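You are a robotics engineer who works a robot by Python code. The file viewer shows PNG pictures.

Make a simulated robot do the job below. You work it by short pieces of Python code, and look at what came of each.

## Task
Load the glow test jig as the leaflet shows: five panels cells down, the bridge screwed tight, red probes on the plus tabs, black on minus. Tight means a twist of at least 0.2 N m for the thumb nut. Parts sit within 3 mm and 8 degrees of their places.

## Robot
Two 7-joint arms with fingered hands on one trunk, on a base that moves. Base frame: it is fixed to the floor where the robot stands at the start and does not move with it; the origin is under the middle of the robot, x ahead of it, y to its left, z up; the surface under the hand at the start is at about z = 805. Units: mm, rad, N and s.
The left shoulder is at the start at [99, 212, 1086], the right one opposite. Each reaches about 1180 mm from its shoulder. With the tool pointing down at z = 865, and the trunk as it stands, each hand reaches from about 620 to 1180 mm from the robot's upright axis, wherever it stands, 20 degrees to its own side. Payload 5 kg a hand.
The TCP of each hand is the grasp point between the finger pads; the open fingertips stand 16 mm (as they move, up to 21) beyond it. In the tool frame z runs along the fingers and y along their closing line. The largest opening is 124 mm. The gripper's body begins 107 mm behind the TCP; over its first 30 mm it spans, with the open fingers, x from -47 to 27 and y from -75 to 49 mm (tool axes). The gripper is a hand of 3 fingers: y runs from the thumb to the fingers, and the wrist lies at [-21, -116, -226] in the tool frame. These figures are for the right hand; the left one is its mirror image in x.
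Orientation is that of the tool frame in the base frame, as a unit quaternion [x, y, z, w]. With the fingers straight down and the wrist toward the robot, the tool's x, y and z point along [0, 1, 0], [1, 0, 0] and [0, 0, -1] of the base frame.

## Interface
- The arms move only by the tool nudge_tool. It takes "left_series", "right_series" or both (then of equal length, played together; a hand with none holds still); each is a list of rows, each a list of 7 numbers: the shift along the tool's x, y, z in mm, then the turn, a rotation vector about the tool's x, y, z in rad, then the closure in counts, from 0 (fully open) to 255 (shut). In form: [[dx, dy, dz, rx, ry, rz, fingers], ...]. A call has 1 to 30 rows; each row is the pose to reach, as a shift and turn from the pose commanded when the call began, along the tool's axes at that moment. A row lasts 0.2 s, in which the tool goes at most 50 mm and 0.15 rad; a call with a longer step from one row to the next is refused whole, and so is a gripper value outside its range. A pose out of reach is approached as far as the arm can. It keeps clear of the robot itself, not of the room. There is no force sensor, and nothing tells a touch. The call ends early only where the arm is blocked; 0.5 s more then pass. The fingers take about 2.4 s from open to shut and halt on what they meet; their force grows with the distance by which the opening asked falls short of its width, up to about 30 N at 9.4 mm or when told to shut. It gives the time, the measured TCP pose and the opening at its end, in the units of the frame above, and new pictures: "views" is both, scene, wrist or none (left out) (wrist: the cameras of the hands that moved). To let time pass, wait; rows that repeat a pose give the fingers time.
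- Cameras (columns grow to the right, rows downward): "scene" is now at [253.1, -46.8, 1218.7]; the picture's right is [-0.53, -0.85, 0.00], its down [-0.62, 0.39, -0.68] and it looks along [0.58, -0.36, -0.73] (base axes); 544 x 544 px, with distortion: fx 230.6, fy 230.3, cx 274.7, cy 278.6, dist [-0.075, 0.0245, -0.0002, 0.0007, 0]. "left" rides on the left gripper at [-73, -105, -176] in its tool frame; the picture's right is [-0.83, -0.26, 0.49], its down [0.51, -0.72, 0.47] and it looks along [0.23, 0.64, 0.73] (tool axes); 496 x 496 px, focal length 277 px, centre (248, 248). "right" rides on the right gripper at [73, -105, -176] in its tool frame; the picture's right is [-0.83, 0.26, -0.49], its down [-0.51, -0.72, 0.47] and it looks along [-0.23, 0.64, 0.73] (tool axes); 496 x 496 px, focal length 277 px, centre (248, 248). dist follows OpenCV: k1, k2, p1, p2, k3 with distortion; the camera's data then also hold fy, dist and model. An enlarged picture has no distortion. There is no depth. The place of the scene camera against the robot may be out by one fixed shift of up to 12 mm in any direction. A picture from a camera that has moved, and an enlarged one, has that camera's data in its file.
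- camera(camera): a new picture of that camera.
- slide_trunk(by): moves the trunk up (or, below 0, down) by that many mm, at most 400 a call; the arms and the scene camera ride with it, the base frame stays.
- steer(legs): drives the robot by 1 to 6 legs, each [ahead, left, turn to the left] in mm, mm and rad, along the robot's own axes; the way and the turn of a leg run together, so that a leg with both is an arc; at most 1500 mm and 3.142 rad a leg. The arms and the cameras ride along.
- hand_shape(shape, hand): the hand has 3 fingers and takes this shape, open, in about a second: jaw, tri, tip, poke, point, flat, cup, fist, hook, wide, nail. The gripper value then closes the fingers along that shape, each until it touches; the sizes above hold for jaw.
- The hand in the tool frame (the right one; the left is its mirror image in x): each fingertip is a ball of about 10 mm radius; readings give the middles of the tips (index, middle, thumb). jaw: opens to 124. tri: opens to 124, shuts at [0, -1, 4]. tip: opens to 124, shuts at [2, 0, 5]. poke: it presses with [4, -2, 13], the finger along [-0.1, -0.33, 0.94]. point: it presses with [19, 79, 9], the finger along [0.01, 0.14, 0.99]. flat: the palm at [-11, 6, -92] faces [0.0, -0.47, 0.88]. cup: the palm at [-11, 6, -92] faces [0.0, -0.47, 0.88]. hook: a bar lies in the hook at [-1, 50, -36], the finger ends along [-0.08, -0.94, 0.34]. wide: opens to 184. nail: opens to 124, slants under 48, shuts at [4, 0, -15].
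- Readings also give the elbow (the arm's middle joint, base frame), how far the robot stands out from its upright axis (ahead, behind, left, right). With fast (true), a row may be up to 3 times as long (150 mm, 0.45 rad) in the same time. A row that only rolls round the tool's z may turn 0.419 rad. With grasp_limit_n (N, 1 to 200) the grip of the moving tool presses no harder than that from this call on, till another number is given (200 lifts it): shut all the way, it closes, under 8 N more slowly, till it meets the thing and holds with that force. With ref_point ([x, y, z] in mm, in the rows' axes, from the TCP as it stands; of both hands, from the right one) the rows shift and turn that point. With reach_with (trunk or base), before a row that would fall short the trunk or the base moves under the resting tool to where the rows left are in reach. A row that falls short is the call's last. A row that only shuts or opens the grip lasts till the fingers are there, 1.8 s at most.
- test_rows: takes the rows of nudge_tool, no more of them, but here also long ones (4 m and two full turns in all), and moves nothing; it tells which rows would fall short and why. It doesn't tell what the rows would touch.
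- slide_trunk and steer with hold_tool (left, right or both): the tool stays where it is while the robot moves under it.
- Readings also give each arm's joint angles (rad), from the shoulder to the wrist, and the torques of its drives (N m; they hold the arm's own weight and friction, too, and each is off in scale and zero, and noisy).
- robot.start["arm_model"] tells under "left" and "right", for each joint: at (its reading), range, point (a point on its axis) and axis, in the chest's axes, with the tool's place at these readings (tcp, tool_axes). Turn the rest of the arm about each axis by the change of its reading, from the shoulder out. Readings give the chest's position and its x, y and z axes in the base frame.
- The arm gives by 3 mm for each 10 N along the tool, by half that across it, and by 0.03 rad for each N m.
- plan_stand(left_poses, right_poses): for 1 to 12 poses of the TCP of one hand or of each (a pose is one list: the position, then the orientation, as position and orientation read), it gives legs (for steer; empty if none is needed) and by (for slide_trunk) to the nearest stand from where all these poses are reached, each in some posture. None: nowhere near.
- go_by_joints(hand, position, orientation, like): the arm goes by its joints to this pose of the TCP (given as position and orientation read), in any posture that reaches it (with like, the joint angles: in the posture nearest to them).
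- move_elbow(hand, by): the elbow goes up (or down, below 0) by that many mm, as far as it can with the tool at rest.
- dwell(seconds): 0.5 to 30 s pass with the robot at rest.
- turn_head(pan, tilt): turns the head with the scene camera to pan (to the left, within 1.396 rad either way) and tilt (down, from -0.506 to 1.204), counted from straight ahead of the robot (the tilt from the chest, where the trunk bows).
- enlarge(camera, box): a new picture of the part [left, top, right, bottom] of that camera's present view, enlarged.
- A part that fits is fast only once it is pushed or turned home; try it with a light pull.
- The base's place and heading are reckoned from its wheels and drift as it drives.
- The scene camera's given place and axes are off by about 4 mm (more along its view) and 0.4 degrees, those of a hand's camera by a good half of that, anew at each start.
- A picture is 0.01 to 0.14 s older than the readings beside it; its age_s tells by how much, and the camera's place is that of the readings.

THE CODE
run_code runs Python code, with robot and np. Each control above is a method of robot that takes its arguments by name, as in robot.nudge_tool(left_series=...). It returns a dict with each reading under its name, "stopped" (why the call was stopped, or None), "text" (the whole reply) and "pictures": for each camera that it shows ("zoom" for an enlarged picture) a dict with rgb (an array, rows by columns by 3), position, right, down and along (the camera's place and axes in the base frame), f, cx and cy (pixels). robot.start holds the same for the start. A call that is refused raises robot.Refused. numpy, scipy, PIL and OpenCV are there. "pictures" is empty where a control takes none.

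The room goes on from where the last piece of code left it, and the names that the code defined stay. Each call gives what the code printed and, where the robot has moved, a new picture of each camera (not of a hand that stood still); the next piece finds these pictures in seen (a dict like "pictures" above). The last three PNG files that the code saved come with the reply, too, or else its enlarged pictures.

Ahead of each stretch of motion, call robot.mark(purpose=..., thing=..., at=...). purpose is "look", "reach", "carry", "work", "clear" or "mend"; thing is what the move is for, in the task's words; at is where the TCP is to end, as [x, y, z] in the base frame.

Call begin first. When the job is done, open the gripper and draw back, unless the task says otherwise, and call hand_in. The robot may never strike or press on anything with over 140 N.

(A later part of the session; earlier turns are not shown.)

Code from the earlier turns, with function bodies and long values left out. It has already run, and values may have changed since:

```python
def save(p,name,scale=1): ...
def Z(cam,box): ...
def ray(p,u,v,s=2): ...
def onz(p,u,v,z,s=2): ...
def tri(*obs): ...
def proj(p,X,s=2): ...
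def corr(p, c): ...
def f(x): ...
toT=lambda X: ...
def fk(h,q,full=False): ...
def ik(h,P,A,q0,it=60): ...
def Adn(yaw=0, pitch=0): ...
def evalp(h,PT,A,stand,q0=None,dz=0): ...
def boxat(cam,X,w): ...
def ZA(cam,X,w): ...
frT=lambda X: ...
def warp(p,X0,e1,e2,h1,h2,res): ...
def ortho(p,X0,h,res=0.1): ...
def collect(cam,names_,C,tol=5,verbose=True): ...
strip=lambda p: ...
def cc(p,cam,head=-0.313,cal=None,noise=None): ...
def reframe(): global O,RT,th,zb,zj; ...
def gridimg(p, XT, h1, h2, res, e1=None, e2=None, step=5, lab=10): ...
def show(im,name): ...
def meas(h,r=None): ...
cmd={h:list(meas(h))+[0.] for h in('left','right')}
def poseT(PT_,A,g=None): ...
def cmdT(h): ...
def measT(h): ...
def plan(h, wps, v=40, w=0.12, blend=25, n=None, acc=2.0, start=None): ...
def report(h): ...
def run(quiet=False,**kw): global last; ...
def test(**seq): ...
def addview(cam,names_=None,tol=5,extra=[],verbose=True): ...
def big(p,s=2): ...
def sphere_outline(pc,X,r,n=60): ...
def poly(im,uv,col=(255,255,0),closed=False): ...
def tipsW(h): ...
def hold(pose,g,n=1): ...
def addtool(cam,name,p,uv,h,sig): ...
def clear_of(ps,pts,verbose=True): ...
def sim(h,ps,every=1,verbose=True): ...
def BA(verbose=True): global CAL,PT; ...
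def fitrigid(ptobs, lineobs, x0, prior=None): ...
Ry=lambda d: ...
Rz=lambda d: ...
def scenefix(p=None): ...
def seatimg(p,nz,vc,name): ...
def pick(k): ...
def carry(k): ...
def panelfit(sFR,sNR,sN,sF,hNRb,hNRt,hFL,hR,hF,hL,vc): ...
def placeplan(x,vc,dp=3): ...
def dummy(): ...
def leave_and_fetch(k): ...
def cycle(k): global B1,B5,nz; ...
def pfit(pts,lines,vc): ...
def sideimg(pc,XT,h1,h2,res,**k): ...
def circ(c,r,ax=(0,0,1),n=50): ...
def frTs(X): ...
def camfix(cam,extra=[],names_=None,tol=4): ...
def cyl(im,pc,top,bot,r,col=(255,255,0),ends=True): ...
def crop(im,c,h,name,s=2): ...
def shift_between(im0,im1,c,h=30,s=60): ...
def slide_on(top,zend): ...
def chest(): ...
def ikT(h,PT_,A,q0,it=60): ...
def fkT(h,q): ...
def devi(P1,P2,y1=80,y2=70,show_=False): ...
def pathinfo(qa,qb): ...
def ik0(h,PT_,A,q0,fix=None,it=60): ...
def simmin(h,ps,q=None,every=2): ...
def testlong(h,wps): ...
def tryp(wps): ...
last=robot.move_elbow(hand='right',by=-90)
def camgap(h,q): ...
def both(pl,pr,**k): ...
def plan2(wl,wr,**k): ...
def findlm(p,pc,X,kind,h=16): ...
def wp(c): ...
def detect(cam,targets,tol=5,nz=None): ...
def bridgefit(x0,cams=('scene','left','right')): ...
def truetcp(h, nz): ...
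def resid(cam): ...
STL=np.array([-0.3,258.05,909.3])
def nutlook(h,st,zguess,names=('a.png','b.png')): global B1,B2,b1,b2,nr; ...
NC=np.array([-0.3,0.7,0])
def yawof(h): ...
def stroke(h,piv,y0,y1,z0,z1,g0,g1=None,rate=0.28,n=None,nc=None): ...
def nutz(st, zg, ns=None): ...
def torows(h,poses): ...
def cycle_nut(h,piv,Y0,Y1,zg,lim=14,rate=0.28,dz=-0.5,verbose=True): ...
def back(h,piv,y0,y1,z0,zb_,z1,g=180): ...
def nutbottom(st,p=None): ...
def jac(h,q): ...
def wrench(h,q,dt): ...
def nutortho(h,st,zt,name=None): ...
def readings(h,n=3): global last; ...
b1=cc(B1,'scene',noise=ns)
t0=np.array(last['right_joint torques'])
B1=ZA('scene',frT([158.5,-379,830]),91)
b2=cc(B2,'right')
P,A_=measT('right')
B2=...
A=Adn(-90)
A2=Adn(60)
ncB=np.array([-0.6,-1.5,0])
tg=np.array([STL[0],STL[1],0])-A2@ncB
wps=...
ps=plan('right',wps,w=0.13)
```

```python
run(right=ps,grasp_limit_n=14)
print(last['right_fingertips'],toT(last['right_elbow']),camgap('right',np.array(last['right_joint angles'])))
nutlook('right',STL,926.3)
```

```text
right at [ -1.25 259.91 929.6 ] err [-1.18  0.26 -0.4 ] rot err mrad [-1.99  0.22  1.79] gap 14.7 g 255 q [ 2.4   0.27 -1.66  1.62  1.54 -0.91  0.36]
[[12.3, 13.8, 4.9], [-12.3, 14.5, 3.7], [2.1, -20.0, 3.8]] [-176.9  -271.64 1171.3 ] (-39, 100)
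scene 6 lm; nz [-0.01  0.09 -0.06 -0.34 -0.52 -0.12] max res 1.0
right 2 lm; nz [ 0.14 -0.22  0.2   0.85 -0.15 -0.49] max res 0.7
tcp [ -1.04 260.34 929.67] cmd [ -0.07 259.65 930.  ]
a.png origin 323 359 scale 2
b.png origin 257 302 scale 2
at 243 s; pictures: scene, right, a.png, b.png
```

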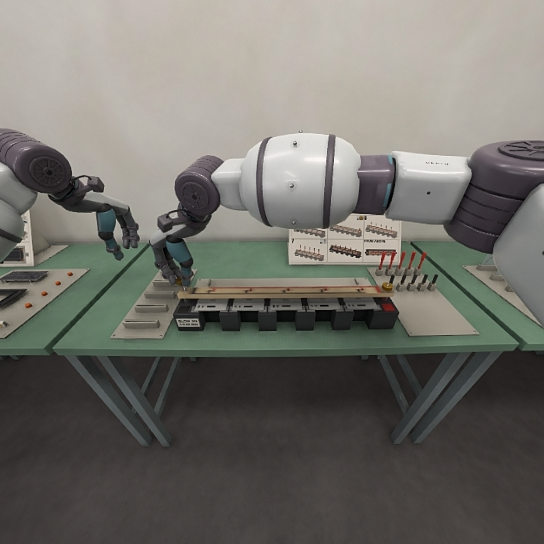

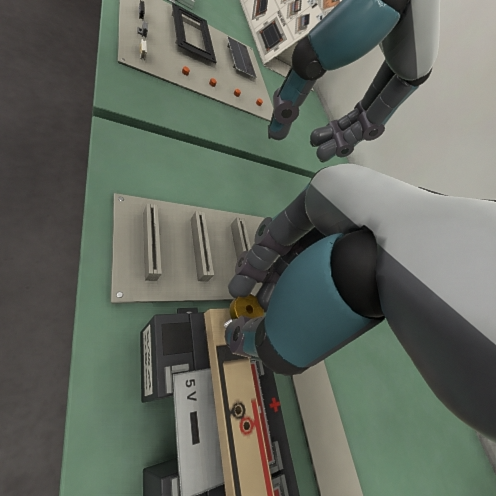

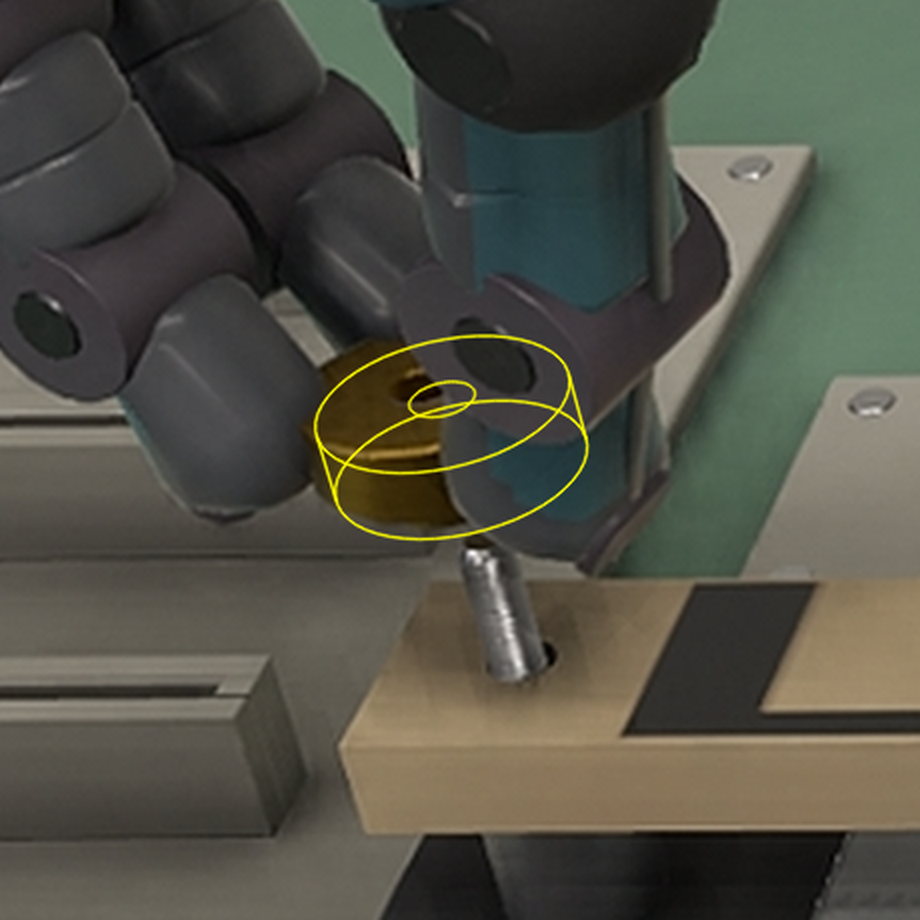

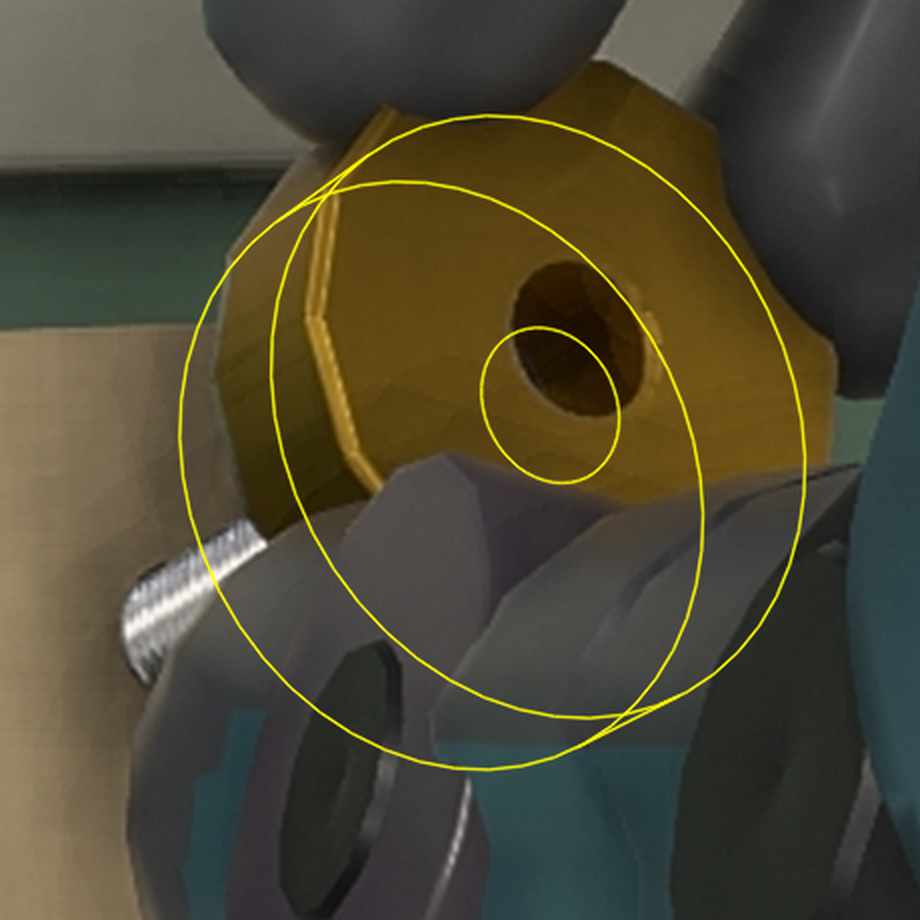

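```python
X,e=tri((b1,323+430/2,359+387/2),(b2,257+580/2,302+339/2));top=toT(X);print(top,e)
for z in(925.5,926,926.5,927): print(z,toT(onz(b2,257+580/2,302+339/2,z)),toT(onz(b1,323+430/2,359+387/2,z)))
for pc,nm in((b1,'a.png'),(b2,'b.png')):
    im=big(pc);cyl(im,pc,top-[0,0,0.5],top-[0,0,9],12.8);poly(im,proj(pc,frTs(circ(top,3.0))))
    cyl(im,pc,[STL[0],STL[1],908],[STL[0],STL[1],891.4],2.6,col=(0,255,255))
    crop(im,proj(pc,frT([STL[0],STL[1],918])),230,nm)
```

```text
[  2.01 260.5  926.2 ] [0.36 0.36]
925.5 [  2.28 261.02 925.5 ] [  3.23 260.7  925.5 ]
926 [  1.96 260.87 926.  ] [  2.49 260.34 926.  ]
926.5 [  1.63 260.73 926.5 ] [  1.76 259.97 926.5 ]
927 [  1.31 260.58 927.  ] [  1.03 259.61 927.  ]
a.png origin 323 361 scale 2
b.png origin 255 303 scale 2
at 243 s; pictures: a.png, b.png
```

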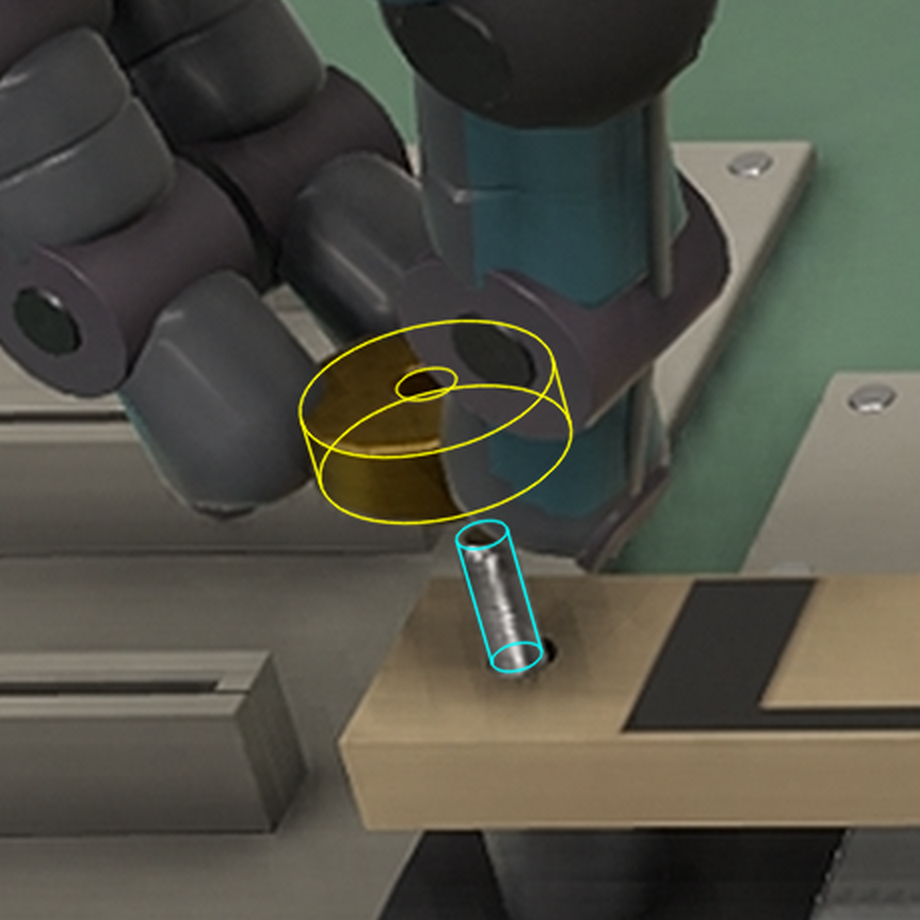

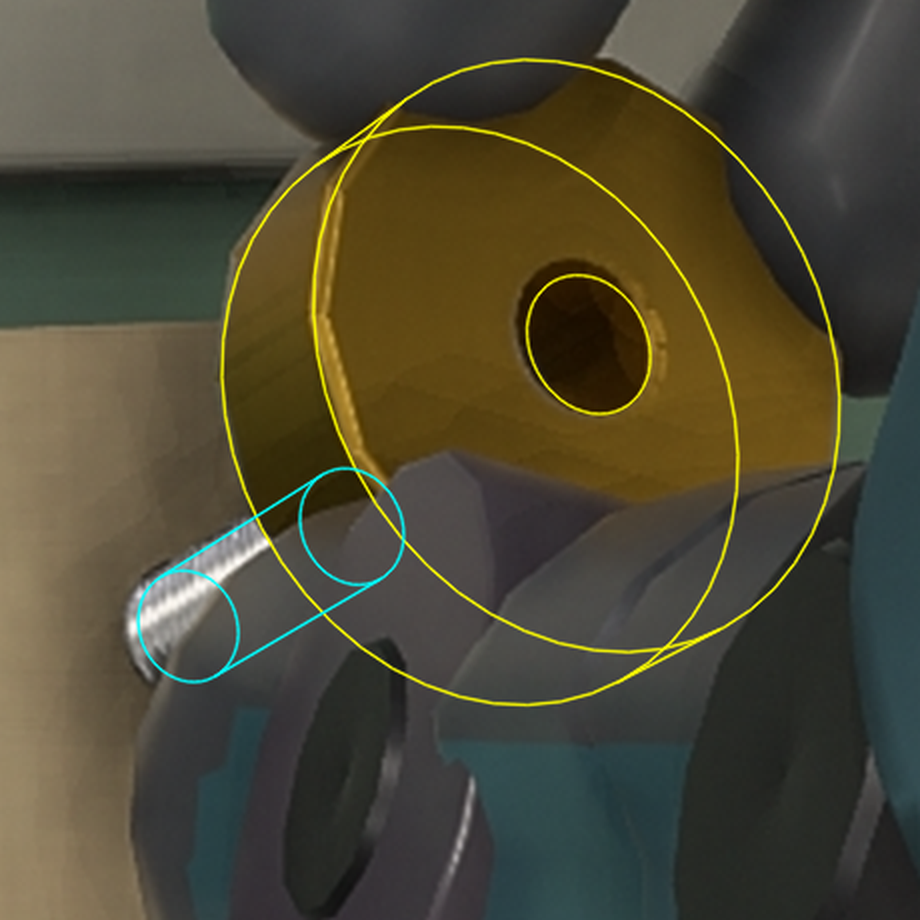

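```python
c=cmdT('right')[0]+np.array([-2.35,-2.3,0]);A=Adn(60)
t0=np.array(last['right_joint torques'])
ps=plan('right',[poseT([c[0],c[1],926],A,255)+(3,),poseT([c[0],c[1],913.2],A,255)+(3,)])
run(right=ps,grasp_limit_n=14)
print(last['right_fingertips'],np.array(last['right_joint torques'])-t0)
nutlook('right',np.array([-0.45,258.2]),909.5)
```

```text
right at [ -2.1  257.64 913.6 ] err [0.32 0.29 0.4 ] rot err mrad [-0.22 -1.99  1.79] gap 14.7 g 255 q [ 2.39  0.28 -1.69  1.64  1.51 -0.88  0.38]
[[12.3, 13.8, 4.9], [-13.1, 16.4, 4.2], [0.1, -21.3, 4.3]] [-0.38 -1.38  0.88  1.44  0.71 -0.37  0.  ]
scene 6 lm; nz [-0.05  0.1  -0.05 -0.34 -0.49 -0.1 ] max res 0.8
right 2 lm; nz [ 0.08  0.23  0.82 -0.01 -0.31  0.09] max res 1.6
tcp [ -1.64 257.79 912.89] cmd [ -2.42 257.35 913.2 ]
a.png origin 318 356 scale 2
b.png origin 262 303 scale 2
at 245 s; pictures: scene, right, a.png, b.png
```

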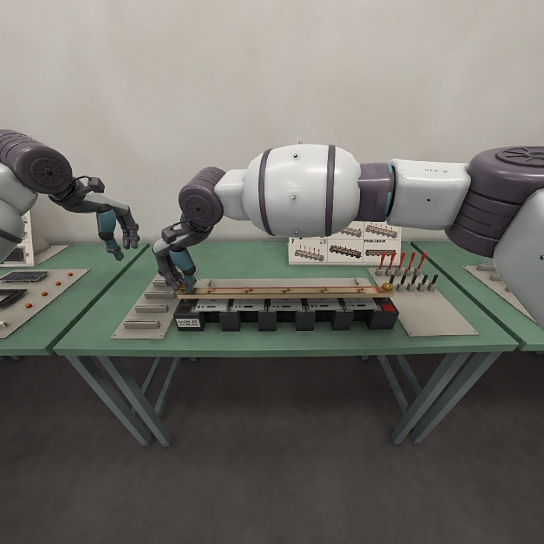

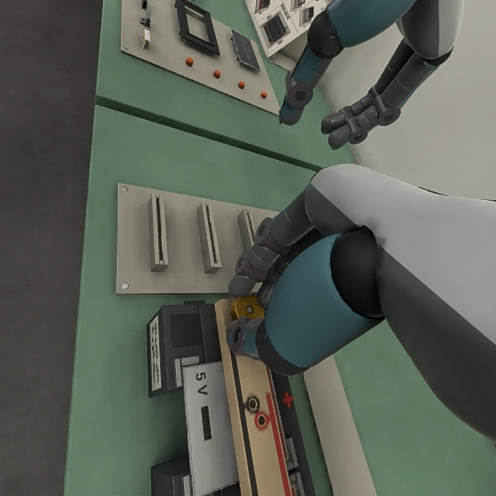

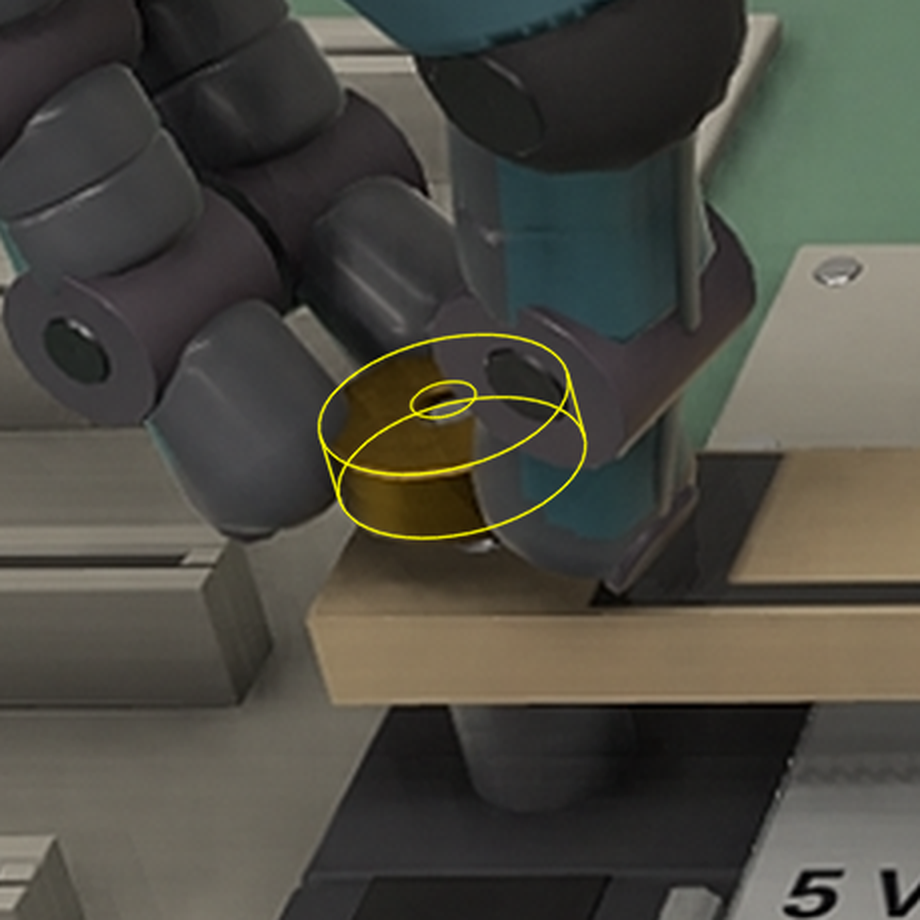

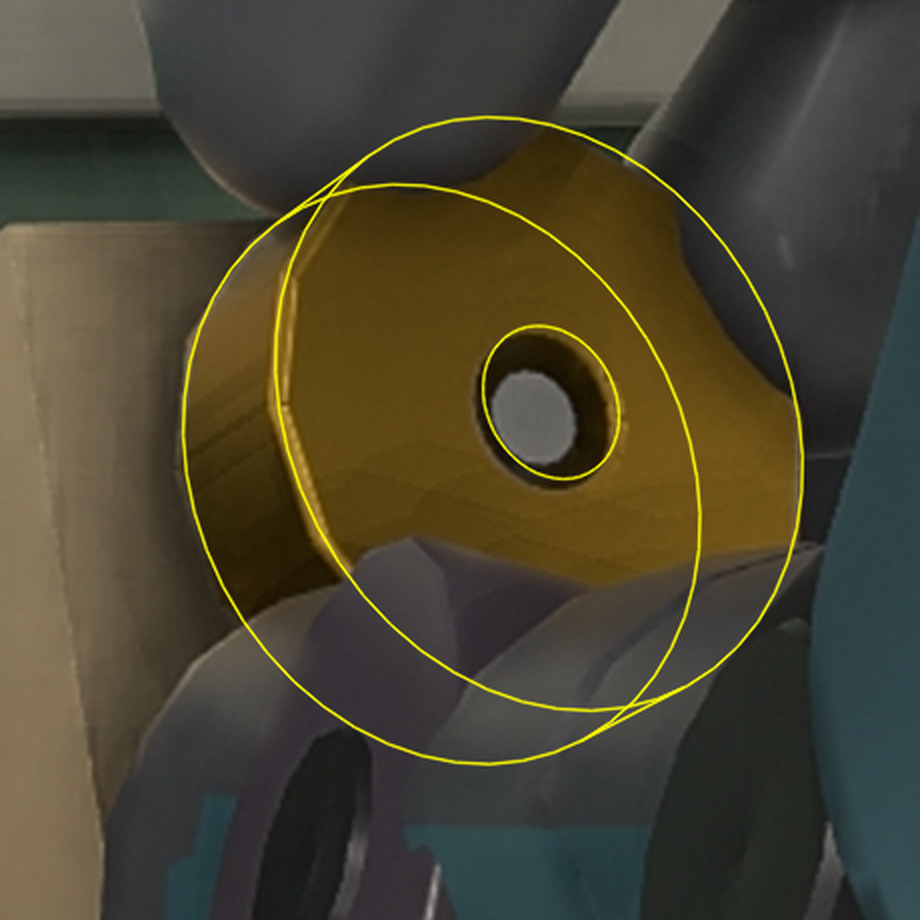

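```python
pivL_r=np.array([-0.45,258.2]);
ncur=Adn(60).T@(np.r_[pivL_r,0]-np.r_[cmdT('right')[0][:2],0]);print(ncur)
st=stroke('right',pivL_r,60,-120,913,911,255,nc=ncur)
test(right=st);sim('right',st)
print(last['left_joint angles'])
for y1 in(85,100,120):
    wl=plan('left',[poseT([0,258,960],Adn(y1),180),poseT([0,258,911],Adn(y1),180)],w=0.13)
    print(y1,len(wl));test(left=wl)
sim('left',wl)
```

```text
[-1.28  1.72  0.  ]
right hand would fall short: row 9, 10, 11, 12, 13, 14 (row 9: the arm would meet the other arm; short by 0.0 mm and 0.07 rad; the last pose is in reach with the trunk moved by -50.0 mm; with reach_with the robot looks for a place from which the rows are in reach)
right fingertips at the last pose, as now bent (base frame): [[662.0, -100.0, 906.0], [644.0, -83.0, 907.0], [680.0, -67.0, 907.0]]
0 [ -2. 257. 913.] [ 2.29  0.28 -1.57  1.66  1.38 -1.    0.47] 0.0 0.67 [-171. -276. 1126.]
1 [ -3. 258. 913.] [ 2.25  0.27 -1.51  1.69  1.21 -1.13  0.72] 0.0 0.67 [-169. -270. 1108.]
2 [ -3. 258. 913.] [ 2.24  0.23 -1.49  1.72  1.07 -1.29  1.02] 0.0 0.64 [-165. -253. 1102.]
3 [ -2. 259. 912.] [ 2.25  0.19 -1.51  1.72  1.01 -1.44  1.29] 0.0 0.56 [-163. -230. 1108.]
4 [ -2. 259. 912.] [ 2.29  0.13 -1.55  1.68  1.01 -1.58  1.55] 0.0 0.43 [-161. -203. 1126.]
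5 [ -2. 260. 912.] [ 2.35  0.06 -1.62  1.62  1.09 -1.68  1.79] 0.0 0.33 [-164. -171. 1153.]
6 [ -1. 260. 912.] [ 2.42 -0.01 -1.69  1.54  1.21 -1.75  2.02] 0.0 0.26 [-170. -137. 1181.]
7 [ -1. 260. 912.] [ 2.47 -0.08 -1.77  1.44  1.37 -1.81  2.23] 0.0 0.2 [-179. -103. 1203.]
8 [ -0. 260. 912.] [ 2.51 -0.15 -1.83  1.32  1.53 -1.86  2.42] 0.0 0.15 [-189.  -71. 1216.]
9 [  0. 260. 912.] [ 2.53 -0.21 -1.89  1.19  1.69 -1.91  2.59] 0.0 0.1 [-198.  -43. 1219.]
10 [  1. 260. 911.] [ 2.53 -0.26 -1.94  1.06  1.84 -1.96  2.76] 0.0 0.05 [-204.  -20. 1215.]
11 [  1. 260. 911.] [ 2.51 -0.3  -1.98  0.93  1.99 -2.01  2.93] 0.0 0.0 [-208.   -2. 1206.]
12 [  1. 259. 911.] [ 2.54 -0.35 -2.1   0.84  2.19 -1.99  3.  ] 14.8 0.0 [-218.   16. 1213.]
13 [  2. 259. 911.] [ 2.57 -0.37 -2.18  0.82  2.3  -1.97  3.  ] 22.5 0.0 [-224.   24. 1219.]
[1.77, 1.019, -0.721, 1.751, 1.065, -1.513, 0.515]
85 15
left hand would fall short: row 10, 11, 12, 13, 14, 15 (row 10: the arm would meet the other arm; short by 6.0 mm and 0.052 rad; the last pose is in reach with the trunk moved by 100.0 mm; with reach_with the robot looks for a place from which the rows are in reach)
left fingertips at the last pose, as now bent (base frame): [[682.0, -58.0, 906.0], [661.0, -50.0, 906.0], [650.0, -113.0, 907.0]]
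100 17
left hand would fall short: row 11, 12, 13, 14, 15, 16, 17 (row 11: the arm would meet the other arm; short by 7.0 mm and 0.07 rad; the last pose is in reach with the trunk moved by -150.0 mm; with reach_with the robot looks for a place from which the rows are in reach)
left fingertips at the last pose, as now bent (base frame): [[675.0, -54.0, 906.0], [652.0, -52.0, 906.0], [659.0, -115.0, 907.0]]
120 20
left hand would fall short: row 13, 14, 15, 16, 17, 18, 19, 20 (row 13: the arm would meet the other arm; short by 9.0 mm and 0.105 rad; the last pose is in reach with the trunk moved by -100.0 mm; with reach_with the robot looks for a place from which the rows are in reach)
left fingertips at the last pose, as now bent (base frame): [[664.0, -52.0, 906.0], [642.0, -57.0, 906.0], [670.0, -115.0, 907.0]]
0 [ 79. 428. 975.] [ 1.83  1.05 -0.81  1.76  1.08 -1.49  0.58] 0.0 0.52 [-383.  648. 1011.]
1 [ 75. 420. 974.] [ 1.89  1.06 -0.9   1.79  1.06 -1.5   0.71] 0.0 0.5 [-383.  650. 1025.]
2 [ 71. 410. 973.] [ 1.96  1.06 -1.    1.82  1.02 -1.55  0.88] 0.0 0.46 [-378.  649. 1039.]
3 [ 66. 400. 972.] [ 2.03  1.05 -1.1   1.85  0.99 -1.6   1.05] 0.0 0.4 [-371.  646. 1053.]
4 [ 61. 389. 971.] [ 2.1   1.03 -1.19  1.87  0.98 -1.66  1.21] 0.0 0.34 [-362.  641. 1069.]
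5 [ 56. 379. 971.] [ 2.18  1.01 -1.3   1.88  0.98 -1.72  1.37] 0.0 0.28 [-352.  634. 1087.]
6 [ 51. 369. 970.] [ 2.26  0.98 -1.4   1.88  1.01 -1.78  1.52] 0.0 0.23 [-341.  625. 1106.]
7 [ 47. 358. 969.] [ 2.34  0.95 -1.51  1.87  1.05 -1.83  1.68] 0.0 0.18 [-330.  614. 1127.]
8 [ 42. 348. 968.] [ 2.41  0.91 -1.61  1.86  1.11 -1.87  1.84] 0.0 0.13 [-320.  602. 1149.]
9 [ 37. 338. 967.] [ 2.48  0.86 -1.7   1.84  1.18 -1.91  1.99] 0.0 0.1 [-309.  587. 1172.]
10 [ 32. 327. 966.] [ 2.54  0.82 -1.79  1.82  1.27 -1.93  2.14] 0.0 0.08 [-300.  571. 1193.]
11 [ 27. 317. 965.] [ 2.59  0.77 -1.86  1.79  1.36 -1.95  2.28] 0.0 0.06 [-291.  554. 1213.]
12 [ 23. 307. 964.] [ 2.63  0.72 -1.92  1.76  1.46 -1.96  2.42] 0.0 0.05 [-283.  536. 1231.]
13 [ 18. 296. 963.] [ 2.66  0.67 -1.98  1.73  1.56 -1.96  2.55] 0.0 0.04 [-276.  519. 1246.]
14 [ 13. 286. 962.] [ 2.69  0.63 -2.03  1.69  1.66 -1.96  2.67] 0.0 0.04 [-269.  502. 1259.]
15 [  8. 276. 962.] [ 2.71  0.59 -2.07  1.66  1.76 -1.96  2.79] 0.0 0.05 [-264.  486. 1269.]
16 [  4. 266. 959.] [ 2.72  0.55 -2.11  1.63  1.86 -1.95  2.9 ] 0.0 0.05 [-259.  471. 1278.]
17 [  1. 259. 943.] [ 2.71  0.53 -2.13  1.62  1.9  -1.93  2.97] 0.0 0.03 [-254.  463. 1276.]
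18 [  0. 258. 921.] [ 2.69  0.53 -2.15  1.62  1.9  -1.9   3.  ] 0.0 0.0 [-248.  462. 1266.]
19 [  0. 258. 911.] [ 2.68  0.53 -2.15  1.62  1.9  -1.89  3.  ] 1.2 0.0 [-246.  461. 1262.]
at 245 s; pictures: scene
```

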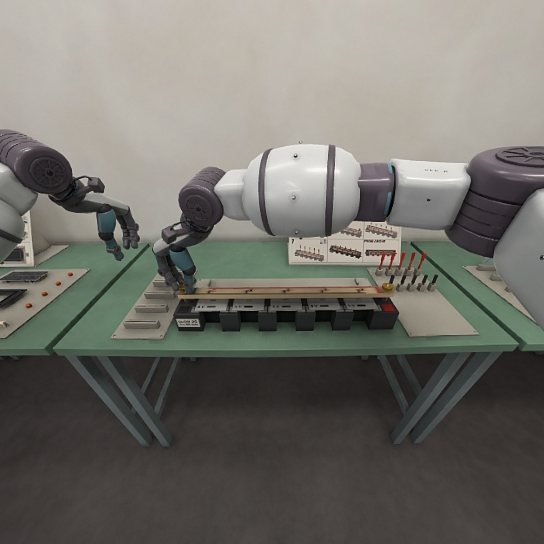

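```python
st=stroke('right',pivL_r,60,-25,912.6,911.8,255,nc=ncur,rate=0.22)
test(right=st)
robot.mark(purpose='work',thing='second thumb nut',at=list(st[-1][0]))
run(right=st,grasp_limit_n=14)
print(last['right_fingertips'],nutbottom(STL))
nutlook('right',pivL_r,908.6)
```

```text
every row is in reach
right fingertips at the last pose, as now bent (base frame): [[681.0, -80.0, 907.0], [665.0, -100.0, 908.0], [647.0, -65.0, 908.0]]
right at [ -0.8  257.85 912.1 ] err [ 0.67 -2.24  0.3 ] rot err mrad [1.5  1.32 5.05] gap 15.2 g 255 q [ 2.52 -0.   -1.81  1.57  1.3  -1.6   1.99]
[[13.1, 14.1, 4.8], [-12.0, 15.5, 3.7], [-0.5, -19.2, 3.1]] 899.3
scene 6 lm; nz [-0.02  0.08 -0.18 -0.33 -0.34 -0.06] max res 0.6
right 1 lm; nz [-0.88 -0.64  0.41  1.42 -1.82  0.01] max res 1.8
tcp [  0.38 258.85 911.57] cmd [ -1.47 260.09 911.8 ]
a.png origin 326 352 scale 2
b.png origin 275 308 scale 2
at 247 s; pictures: scene, right, a.png, b.png
```

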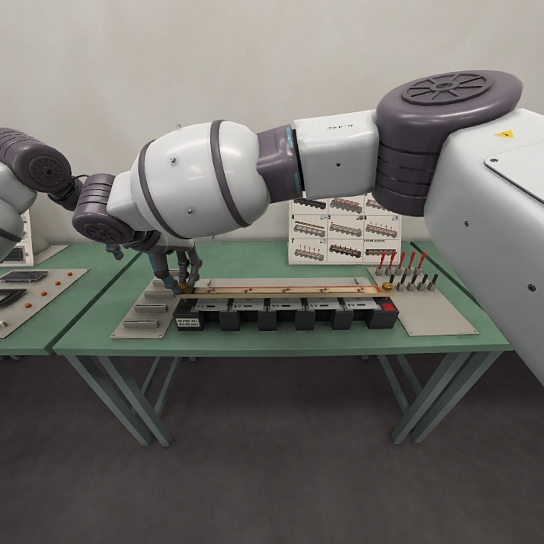

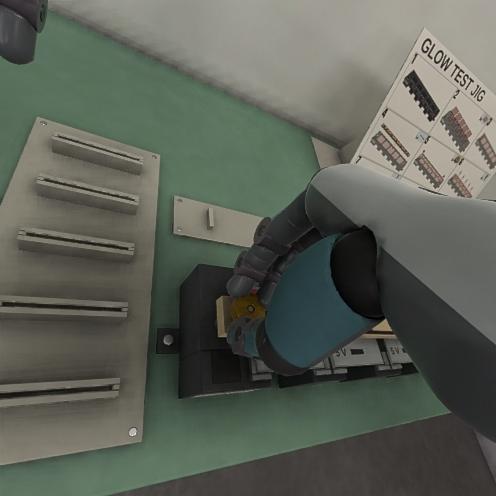

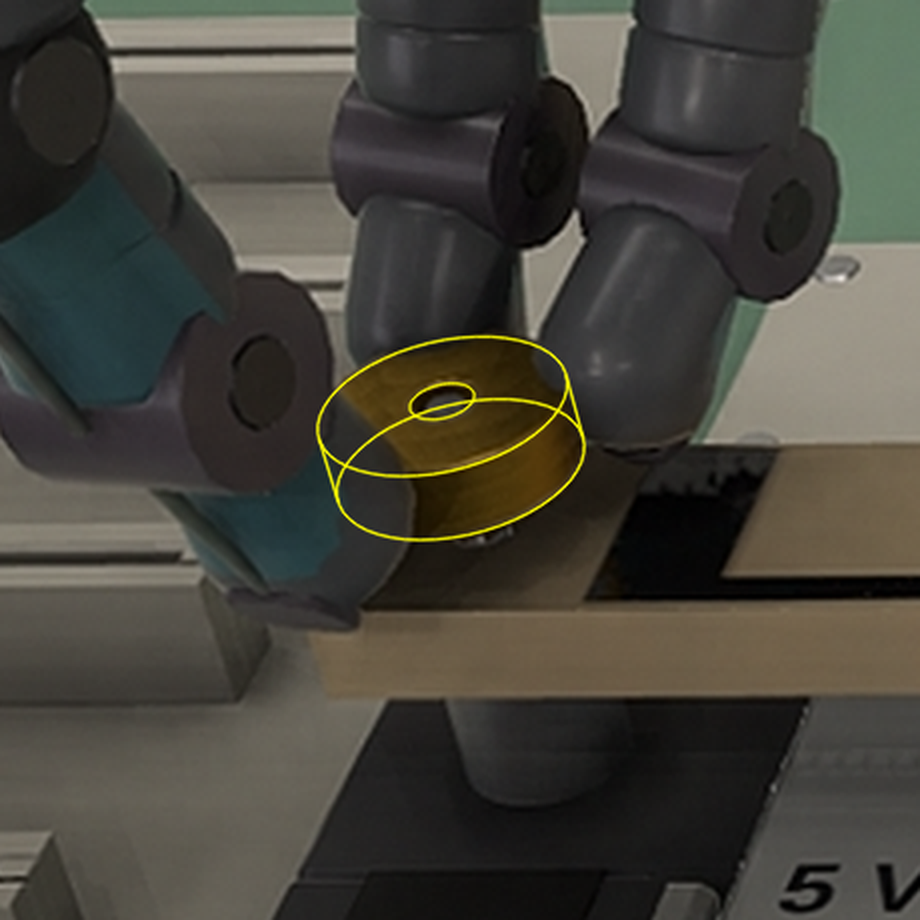

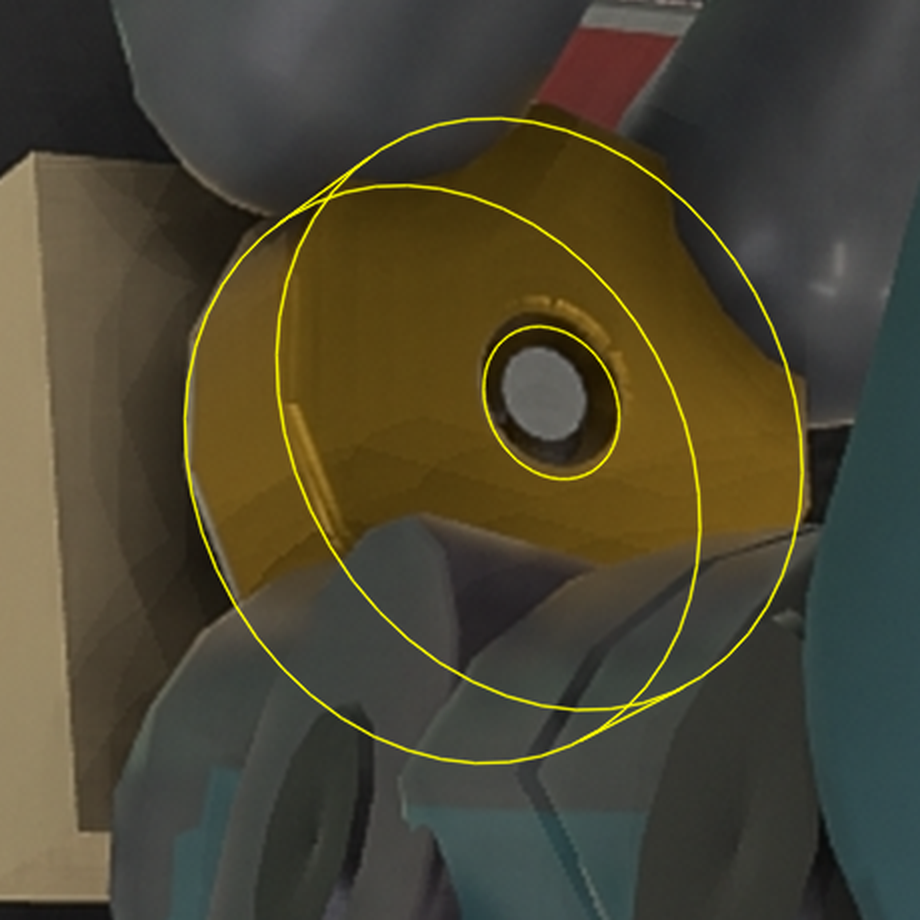

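```python
c=cmdT('right')[0];A=Adn(-25)
robot.mark(purpose='clear',thing='second thumb nut',at=list(frT([c[0],c[1],945])))
last=robot.hand_shape(shape='tri',hand='left');cmd['left'][2]=0
print(last['left_fingertips'],last['left_finger_gap'])
run(right=hold(cmd['right'],180,1),grasp_limit_n=14)
wr=plan('right',[poseT([c[0],c[1],945],A,180)+(16,),poseT([90,-280,945],Adn(0),200),poseT([110.2,-333.8,895],Adn(0),200)+(25,)],v=44)
pl=cmd['left']
wl=[(pl[0],pl[1],min(180,23*(i+1))) for i in range(8)]
wl+=plan('left',[poseT([0,262,955],Adn(80),180),poseT([-0.45,257.5,932],Adn(80),180)+(12,)],w=0.13,start=list(wl[-1]))
print(len(wr),len(wl));n=max(len(wr),len(wl))
wr+=[wr[-1]]*(n-len(wr));wl+=[wl[-1]]*(n-len(wl))
test(left=wl,right=wr)
for a,b in zip(wl,wr): print(toT(a[0]).round(),toT(b[0]).round())
```

```text
[[-11.7, 68.5, 4.5], [11.8, 71.3, 3.9], [0.3, -71.0, 3.1]] 121.3
right at [ -2.79 260.15 911.7 ] err [-1.32  0.06 -0.1 ] rot err mrad [-2.82  0.18 -3.08] gap 37.6 g 180 q [ 2.52 -0.01 -1.8   1.57  1.3  -1.6   2.  ]
20 23
every row is in reach
left fingertips at the last pose, as now bent (base frame): [[705.0, -28.0, 927.0], [685.0, -15.0, 927.0], [628.0, -149.0, 930.0]]
right fingertips at the last pose, as now bent (base frame): [[619.0, -675.0, 890.0], [612.0, -699.0, 890.0], [561.0, -672.0, 892.0]]
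[ 80. 430. 975.] [ -1. 260. 916.]
[ 80. 430. 975.] [ -1. 260. 927.]
[ 80. 430. 975.] [ -0. 252. 940.]
[ 80. 430. 975.] [  5. 223. 945.]
[ 80. 430. 975.] [ 12. 181. 945.]
[ 80. 430. 975.] [ 19. 139. 945.]
[ 80. 430. 975.] [ 26.  96. 945.]
[ 80. 430. 975.] [ 33.  54. 945.]
[ 78. 426. 975.] [ 41.  11. 945.]
[ 73. 415. 973.] [ 48. -31. 945.]
[ 66. 400. 971.] [ 55. -73. 945.]
[ 58. 385. 970.] [  62. -116.  945.]
[ 51. 369. 968.] [  69. -158.  945.]
[ 44. 354. 966.] [  77. -201.  945.]
[ 36. 339. 964.] [  84. -243.  945.]
[ 29. 323. 962.] [  91. -277.  940.]
[ 22. 308. 960.] [  97. -300.  927.]
[ 14. 292. 959.] [ 104. -317.  911.]
[  7. 277. 957.] [ 109. -329.  899.]
[  2. 265. 952.] [ 110. -334.  895.]
[ -0. 260. 943.] [ 110. -334.  895.]
[ -0. 258. 935.] [ 110. -334.  895.]
[ -0. 257. 932.] [ 110. -334.  895.]
at 250 s; pictures: scene, right, left
```

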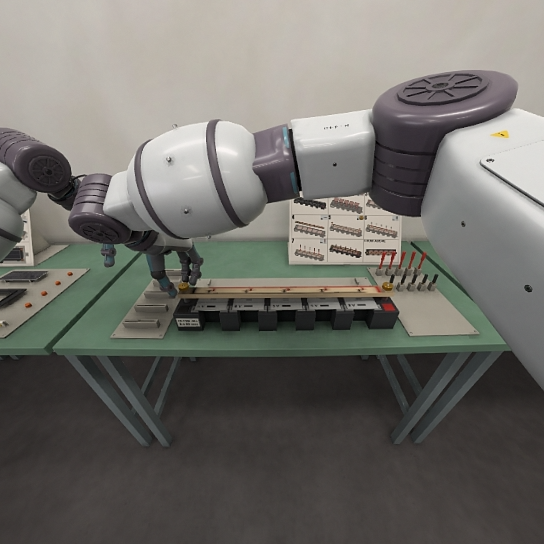

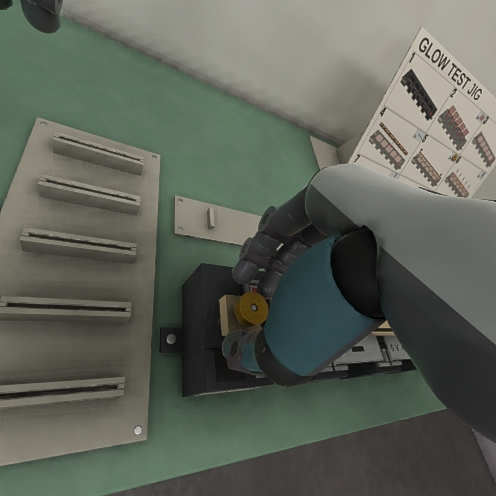

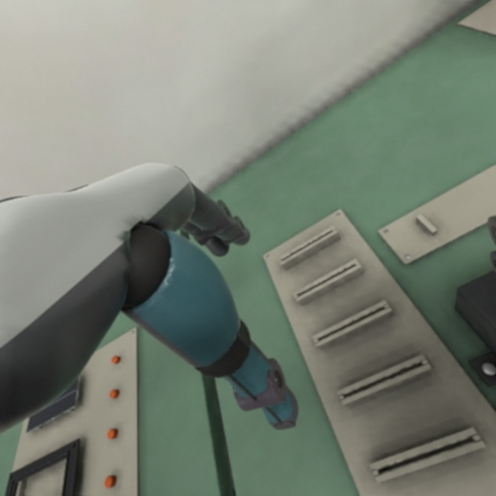

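```python
robot.mark(purpose='reach',thing='second thumb nut',at=list(wl[-1][0]))
run(left=wl,right=wr,grasp_limit_n=14)
print(last['left_fingertips'],last['right_fingertips'],toT(last['left_elbow']),toT(last['right_elbow']),camgap('left',np.array(last['left_joint angles'])))
print(nutbottom(STL))
nutlook('left',pivL_r,909)
```

```text
left at [ -0.97 256.74 931.8 ] err [-0.52 -0.76 -0.2 ] rot err mrad [ 1.86  2.13 -0.21] gap 37.4 g 180 q [ 2.56  0.69 -1.88  1.86  1.43 -1.95  2.46]
right at [ 109.92 -333.09  894.3 ] err [-0.28  0.71 -0.7 ] rot err mrad [-2.36 -3.23  1.35] gap 28.6 g 200 q [ 2.52  1.06 -1.93  1.71  1.28 -0.97  0.76]
[[-13.4, 27.3, 5.3], [12.4, 27.4, 5.0], [0.1, -28.9, 2.8]] [[12.4, 23.2, 5.0], [-11.8, 23.5, 4.6], [-0.3, -24.4, 3.6]] [-265.67  520.84 1211.7 ] [-385.58 -579.25 1155.1 ] (-54, 93)
899.5
scene 6 lm; nz [-0.05  0.04 -0.3  -0.22 -0.41 -0.08] max res 1.2
left 1 lm; nz [ 1.35 -2.03 -0.03  0.67  0.69 -0.57] max res 4.1
tcp [  1.56 257.48 932.08] cmd [ -0.45 257.5  932.  ]
a.png origin 320 359 scale 2
b.png origin 286 275 scale 2
at 255 s; pictures: scene, right, left, a.png, b.png
```

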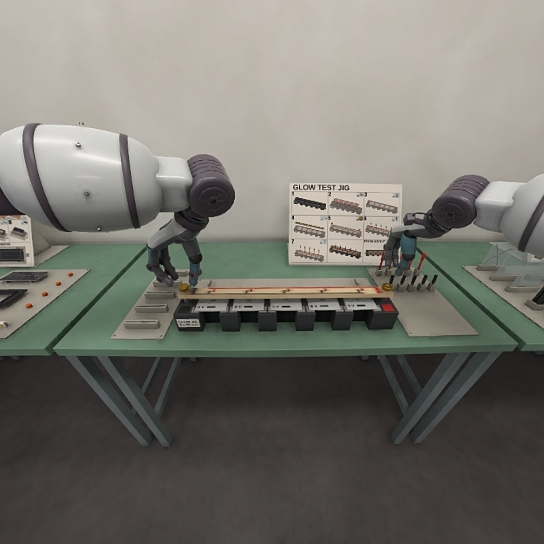

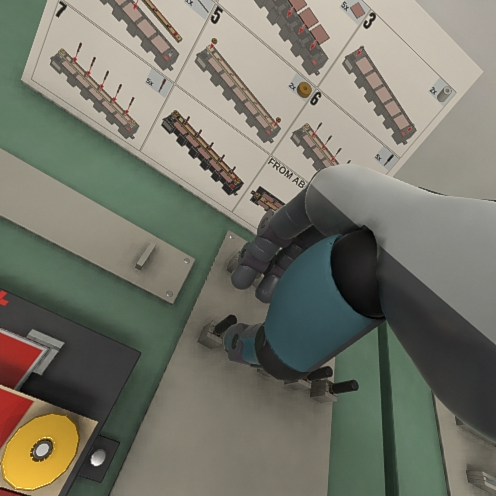

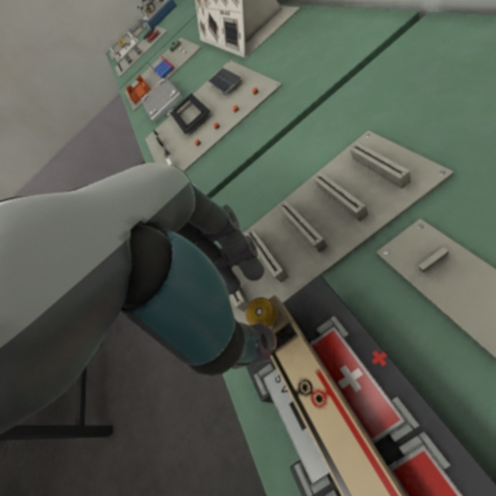

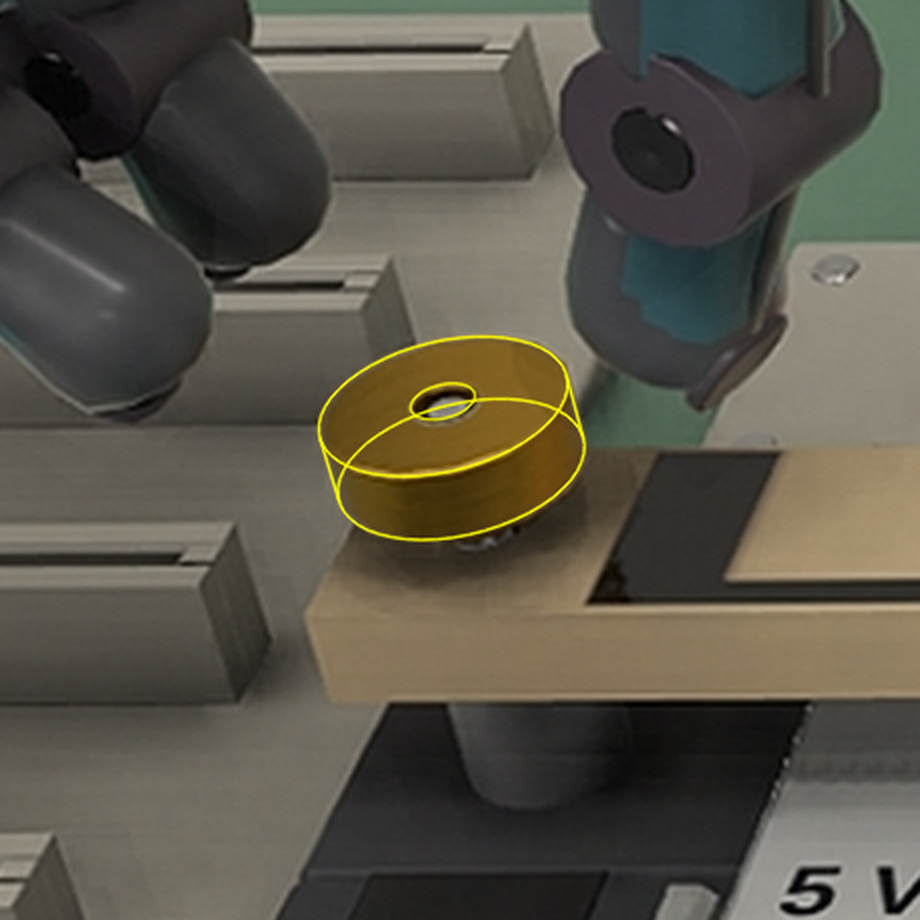

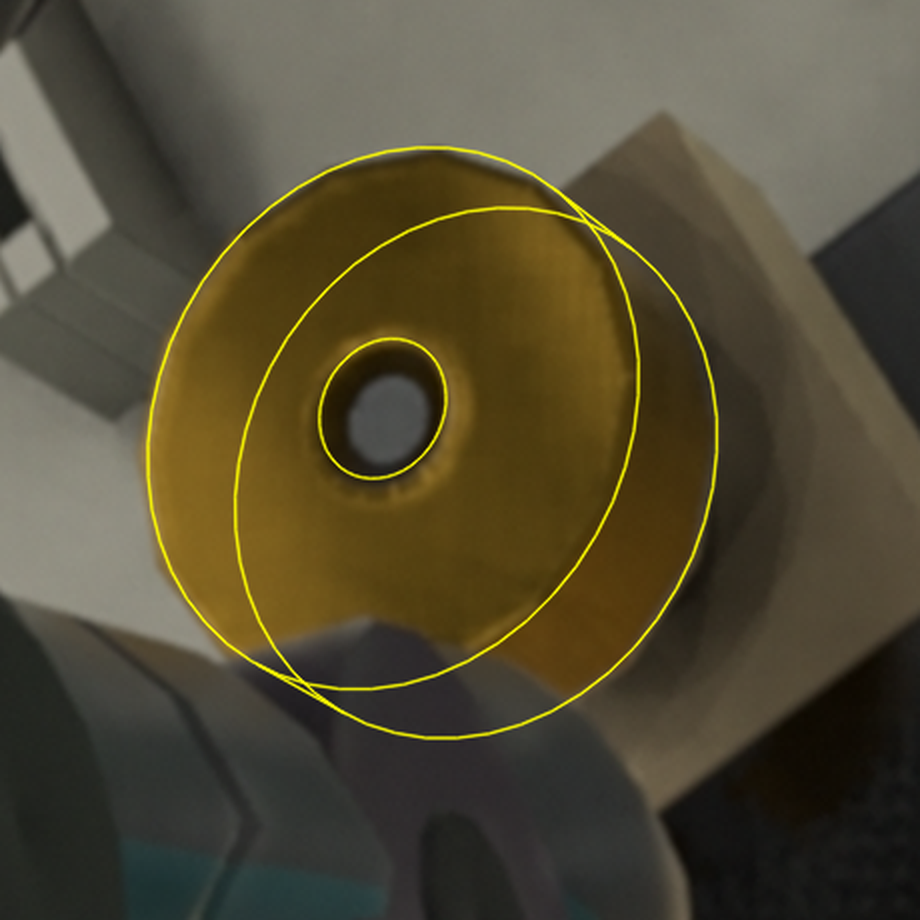

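```python
NCR=NC.copy();NCL=np.array([0.3,0.7,0]);pivL=np.array([-1.4,258.2])
st=stroke('left',pivL,80,-175,911,910.5,255,nc=NCL)
A=Adn(80);P0=np.r_[pivL,0]-A@NCL;P0[2]=911.3
dn=plan('left',[poseT(P0,A,180)],v=8)
test(left=dn+st)
out=sim('left',dn+st)
print([camgap('left',o[0]) for o in out])
```

```text
every row is in reach
left fingertips at the last pose, as now bent (base frame): [[638.0, -64.0, 906.0], [632.0, -88.0, 906.0], [691.0, -89.0, 908.0]]
0 [ -1. 257. 930.] [ 2.6   0.68 -1.93  1.86  1.44 -1.91  2.47] 0.0 0.1 [-269.  521. 1225.]
1 [ -1. 257. 925.] [ 2.6   0.68 -1.94  1.86  1.44 -1.9   2.47] 0.0 0.11 [-269.  520. 1225.]
2 [ -1. 257. 918.] [ 2.59  0.68 -1.95  1.87  1.44 -1.89  2.48] 0.0 0.12 [-267.  520. 1222.]
3 [ -1. 257. 913.] [ 2.59  0.68 -1.95  1.87  1.43 -1.89  2.48] 0.0 0.12 [-267.  521. 1219.]
4 [ -1. 257. 911.] [ 2.58  0.68 -1.95  1.87  1.43 -1.89  2.48] 0.0 0.12 [-266.  521. 1218.]
5 [ -1. 257. 911.] [ 2.57  0.7  -1.93  1.89  1.39 -1.88  2.43] 0.0 0.13 [-270.  527. 1214.]
6 [ -1. 257. 911.] [ 2.54  0.76 -1.88  1.96  1.27 -1.83  2.24] 0.0 0.17 [-281.  548. 1198.]
7 [ -2. 257. 911.] [ 2.47  0.84 -1.78  2.03  1.14 -1.76  1.98] 0.0 0.25 [-300.  577. 1170.]
8 [ -2. 258. 911.] [ 2.39  0.92 -1.68  2.08  1.05 -1.65  1.7 ] 0.0 0.36 [-322.  604. 1140.]
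9 [ -2. 258. 911.] [ 2.3   0.99 -1.56  2.1   1.02 -1.51  1.41] 0.0 0.41 [-345.  626. 1113.]
10 [ -2. 258. 911.] [ 2.21  1.05 -1.46  2.1   1.06 -1.35  1.09] 0.0 0.42 [-366.  643. 1091.]
11 [ -2. 258. 911.] [ 2.14  1.09 -1.38  2.06  1.18 -1.22  0.76] 0.0 0.45 [-382.  653. 1076.]
12 [ -2. 258. 911.] [ 2.08  1.1  -1.31  2.    1.35 -1.13  0.38] 0.0 0.51 [-388.  656. 1064.]
13 [ -2. 259. 911.] [ 2.03  1.09 -1.24  1.93  1.56 -1.12 -0.  ] 0.0 0.59 [-385.  653. 1053.]
14 [ -2. 259. 911.] [ 1.99  1.05 -1.19  1.83  1.74 -1.18 -0.36] 0.0 0.68 [-372.  644. 1042.]
15 [ -2. 259. 911.] [ 1.97  0.99 -1.14  1.74  1.88 -1.31 -0.68] 0.0 0.7 [-352.  629. 1033.]
16 [ -2. 259. 911.] [ 1.97  0.93 -1.14  1.64  1.98 -1.45 -0.96] 0.0 0.55 [-328.  609. 1029.]
17 [ -1. 259. 911.] [ 2.01  0.87 -1.18  1.55  2.06 -1.6  -1.21] 0.0 0.4 [-305.  589. 1035.]
18 [ -1. 259. 911.] [ 2.08  0.81 -1.27  1.47  2.12 -1.73 -1.46] 0.0 0.27 [-283.  569. 1052.]
19 [ -1. 259. 911.] [ 2.17  0.76 -1.4   1.42  2.17 -1.84 -1.71] 0.0 0.16 [-265.  549. 1078.]
20 [ -1. 259. 911.] [ 2.26  0.71 -1.55  1.39  2.19 -1.93 -1.97] 0.0 0.08 [-250.  530. 1108.]
21 [ -1. 259. 911.] [ 2.33  0.67 -1.68  1.38  2.2  -1.97 -2.17] 0.0 0.04 [-242.  515. 1134.]
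22 [ -1. 259. 910.] [ 2.37  0.66 -1.73  1.38  2.2  -1.97 -2.25] 0.0 0.03 [-240.  510. 1146.]
[(-56, 91), (-56, 91), (-56, 91), (-56, 91), (-56, 91), (-60, 88), (-72, 79), (-85, 65), (-93, 54), (-92, 54), (-82, 68), (-62, 87), (-34, 102), (-1, 107), (32, 102), (61, 88), (83, 67), (97, 45), (102, 31), (100, 39), (90, 58), (79, 73), (73, 78)]
at 255 s; pictures: scene
```

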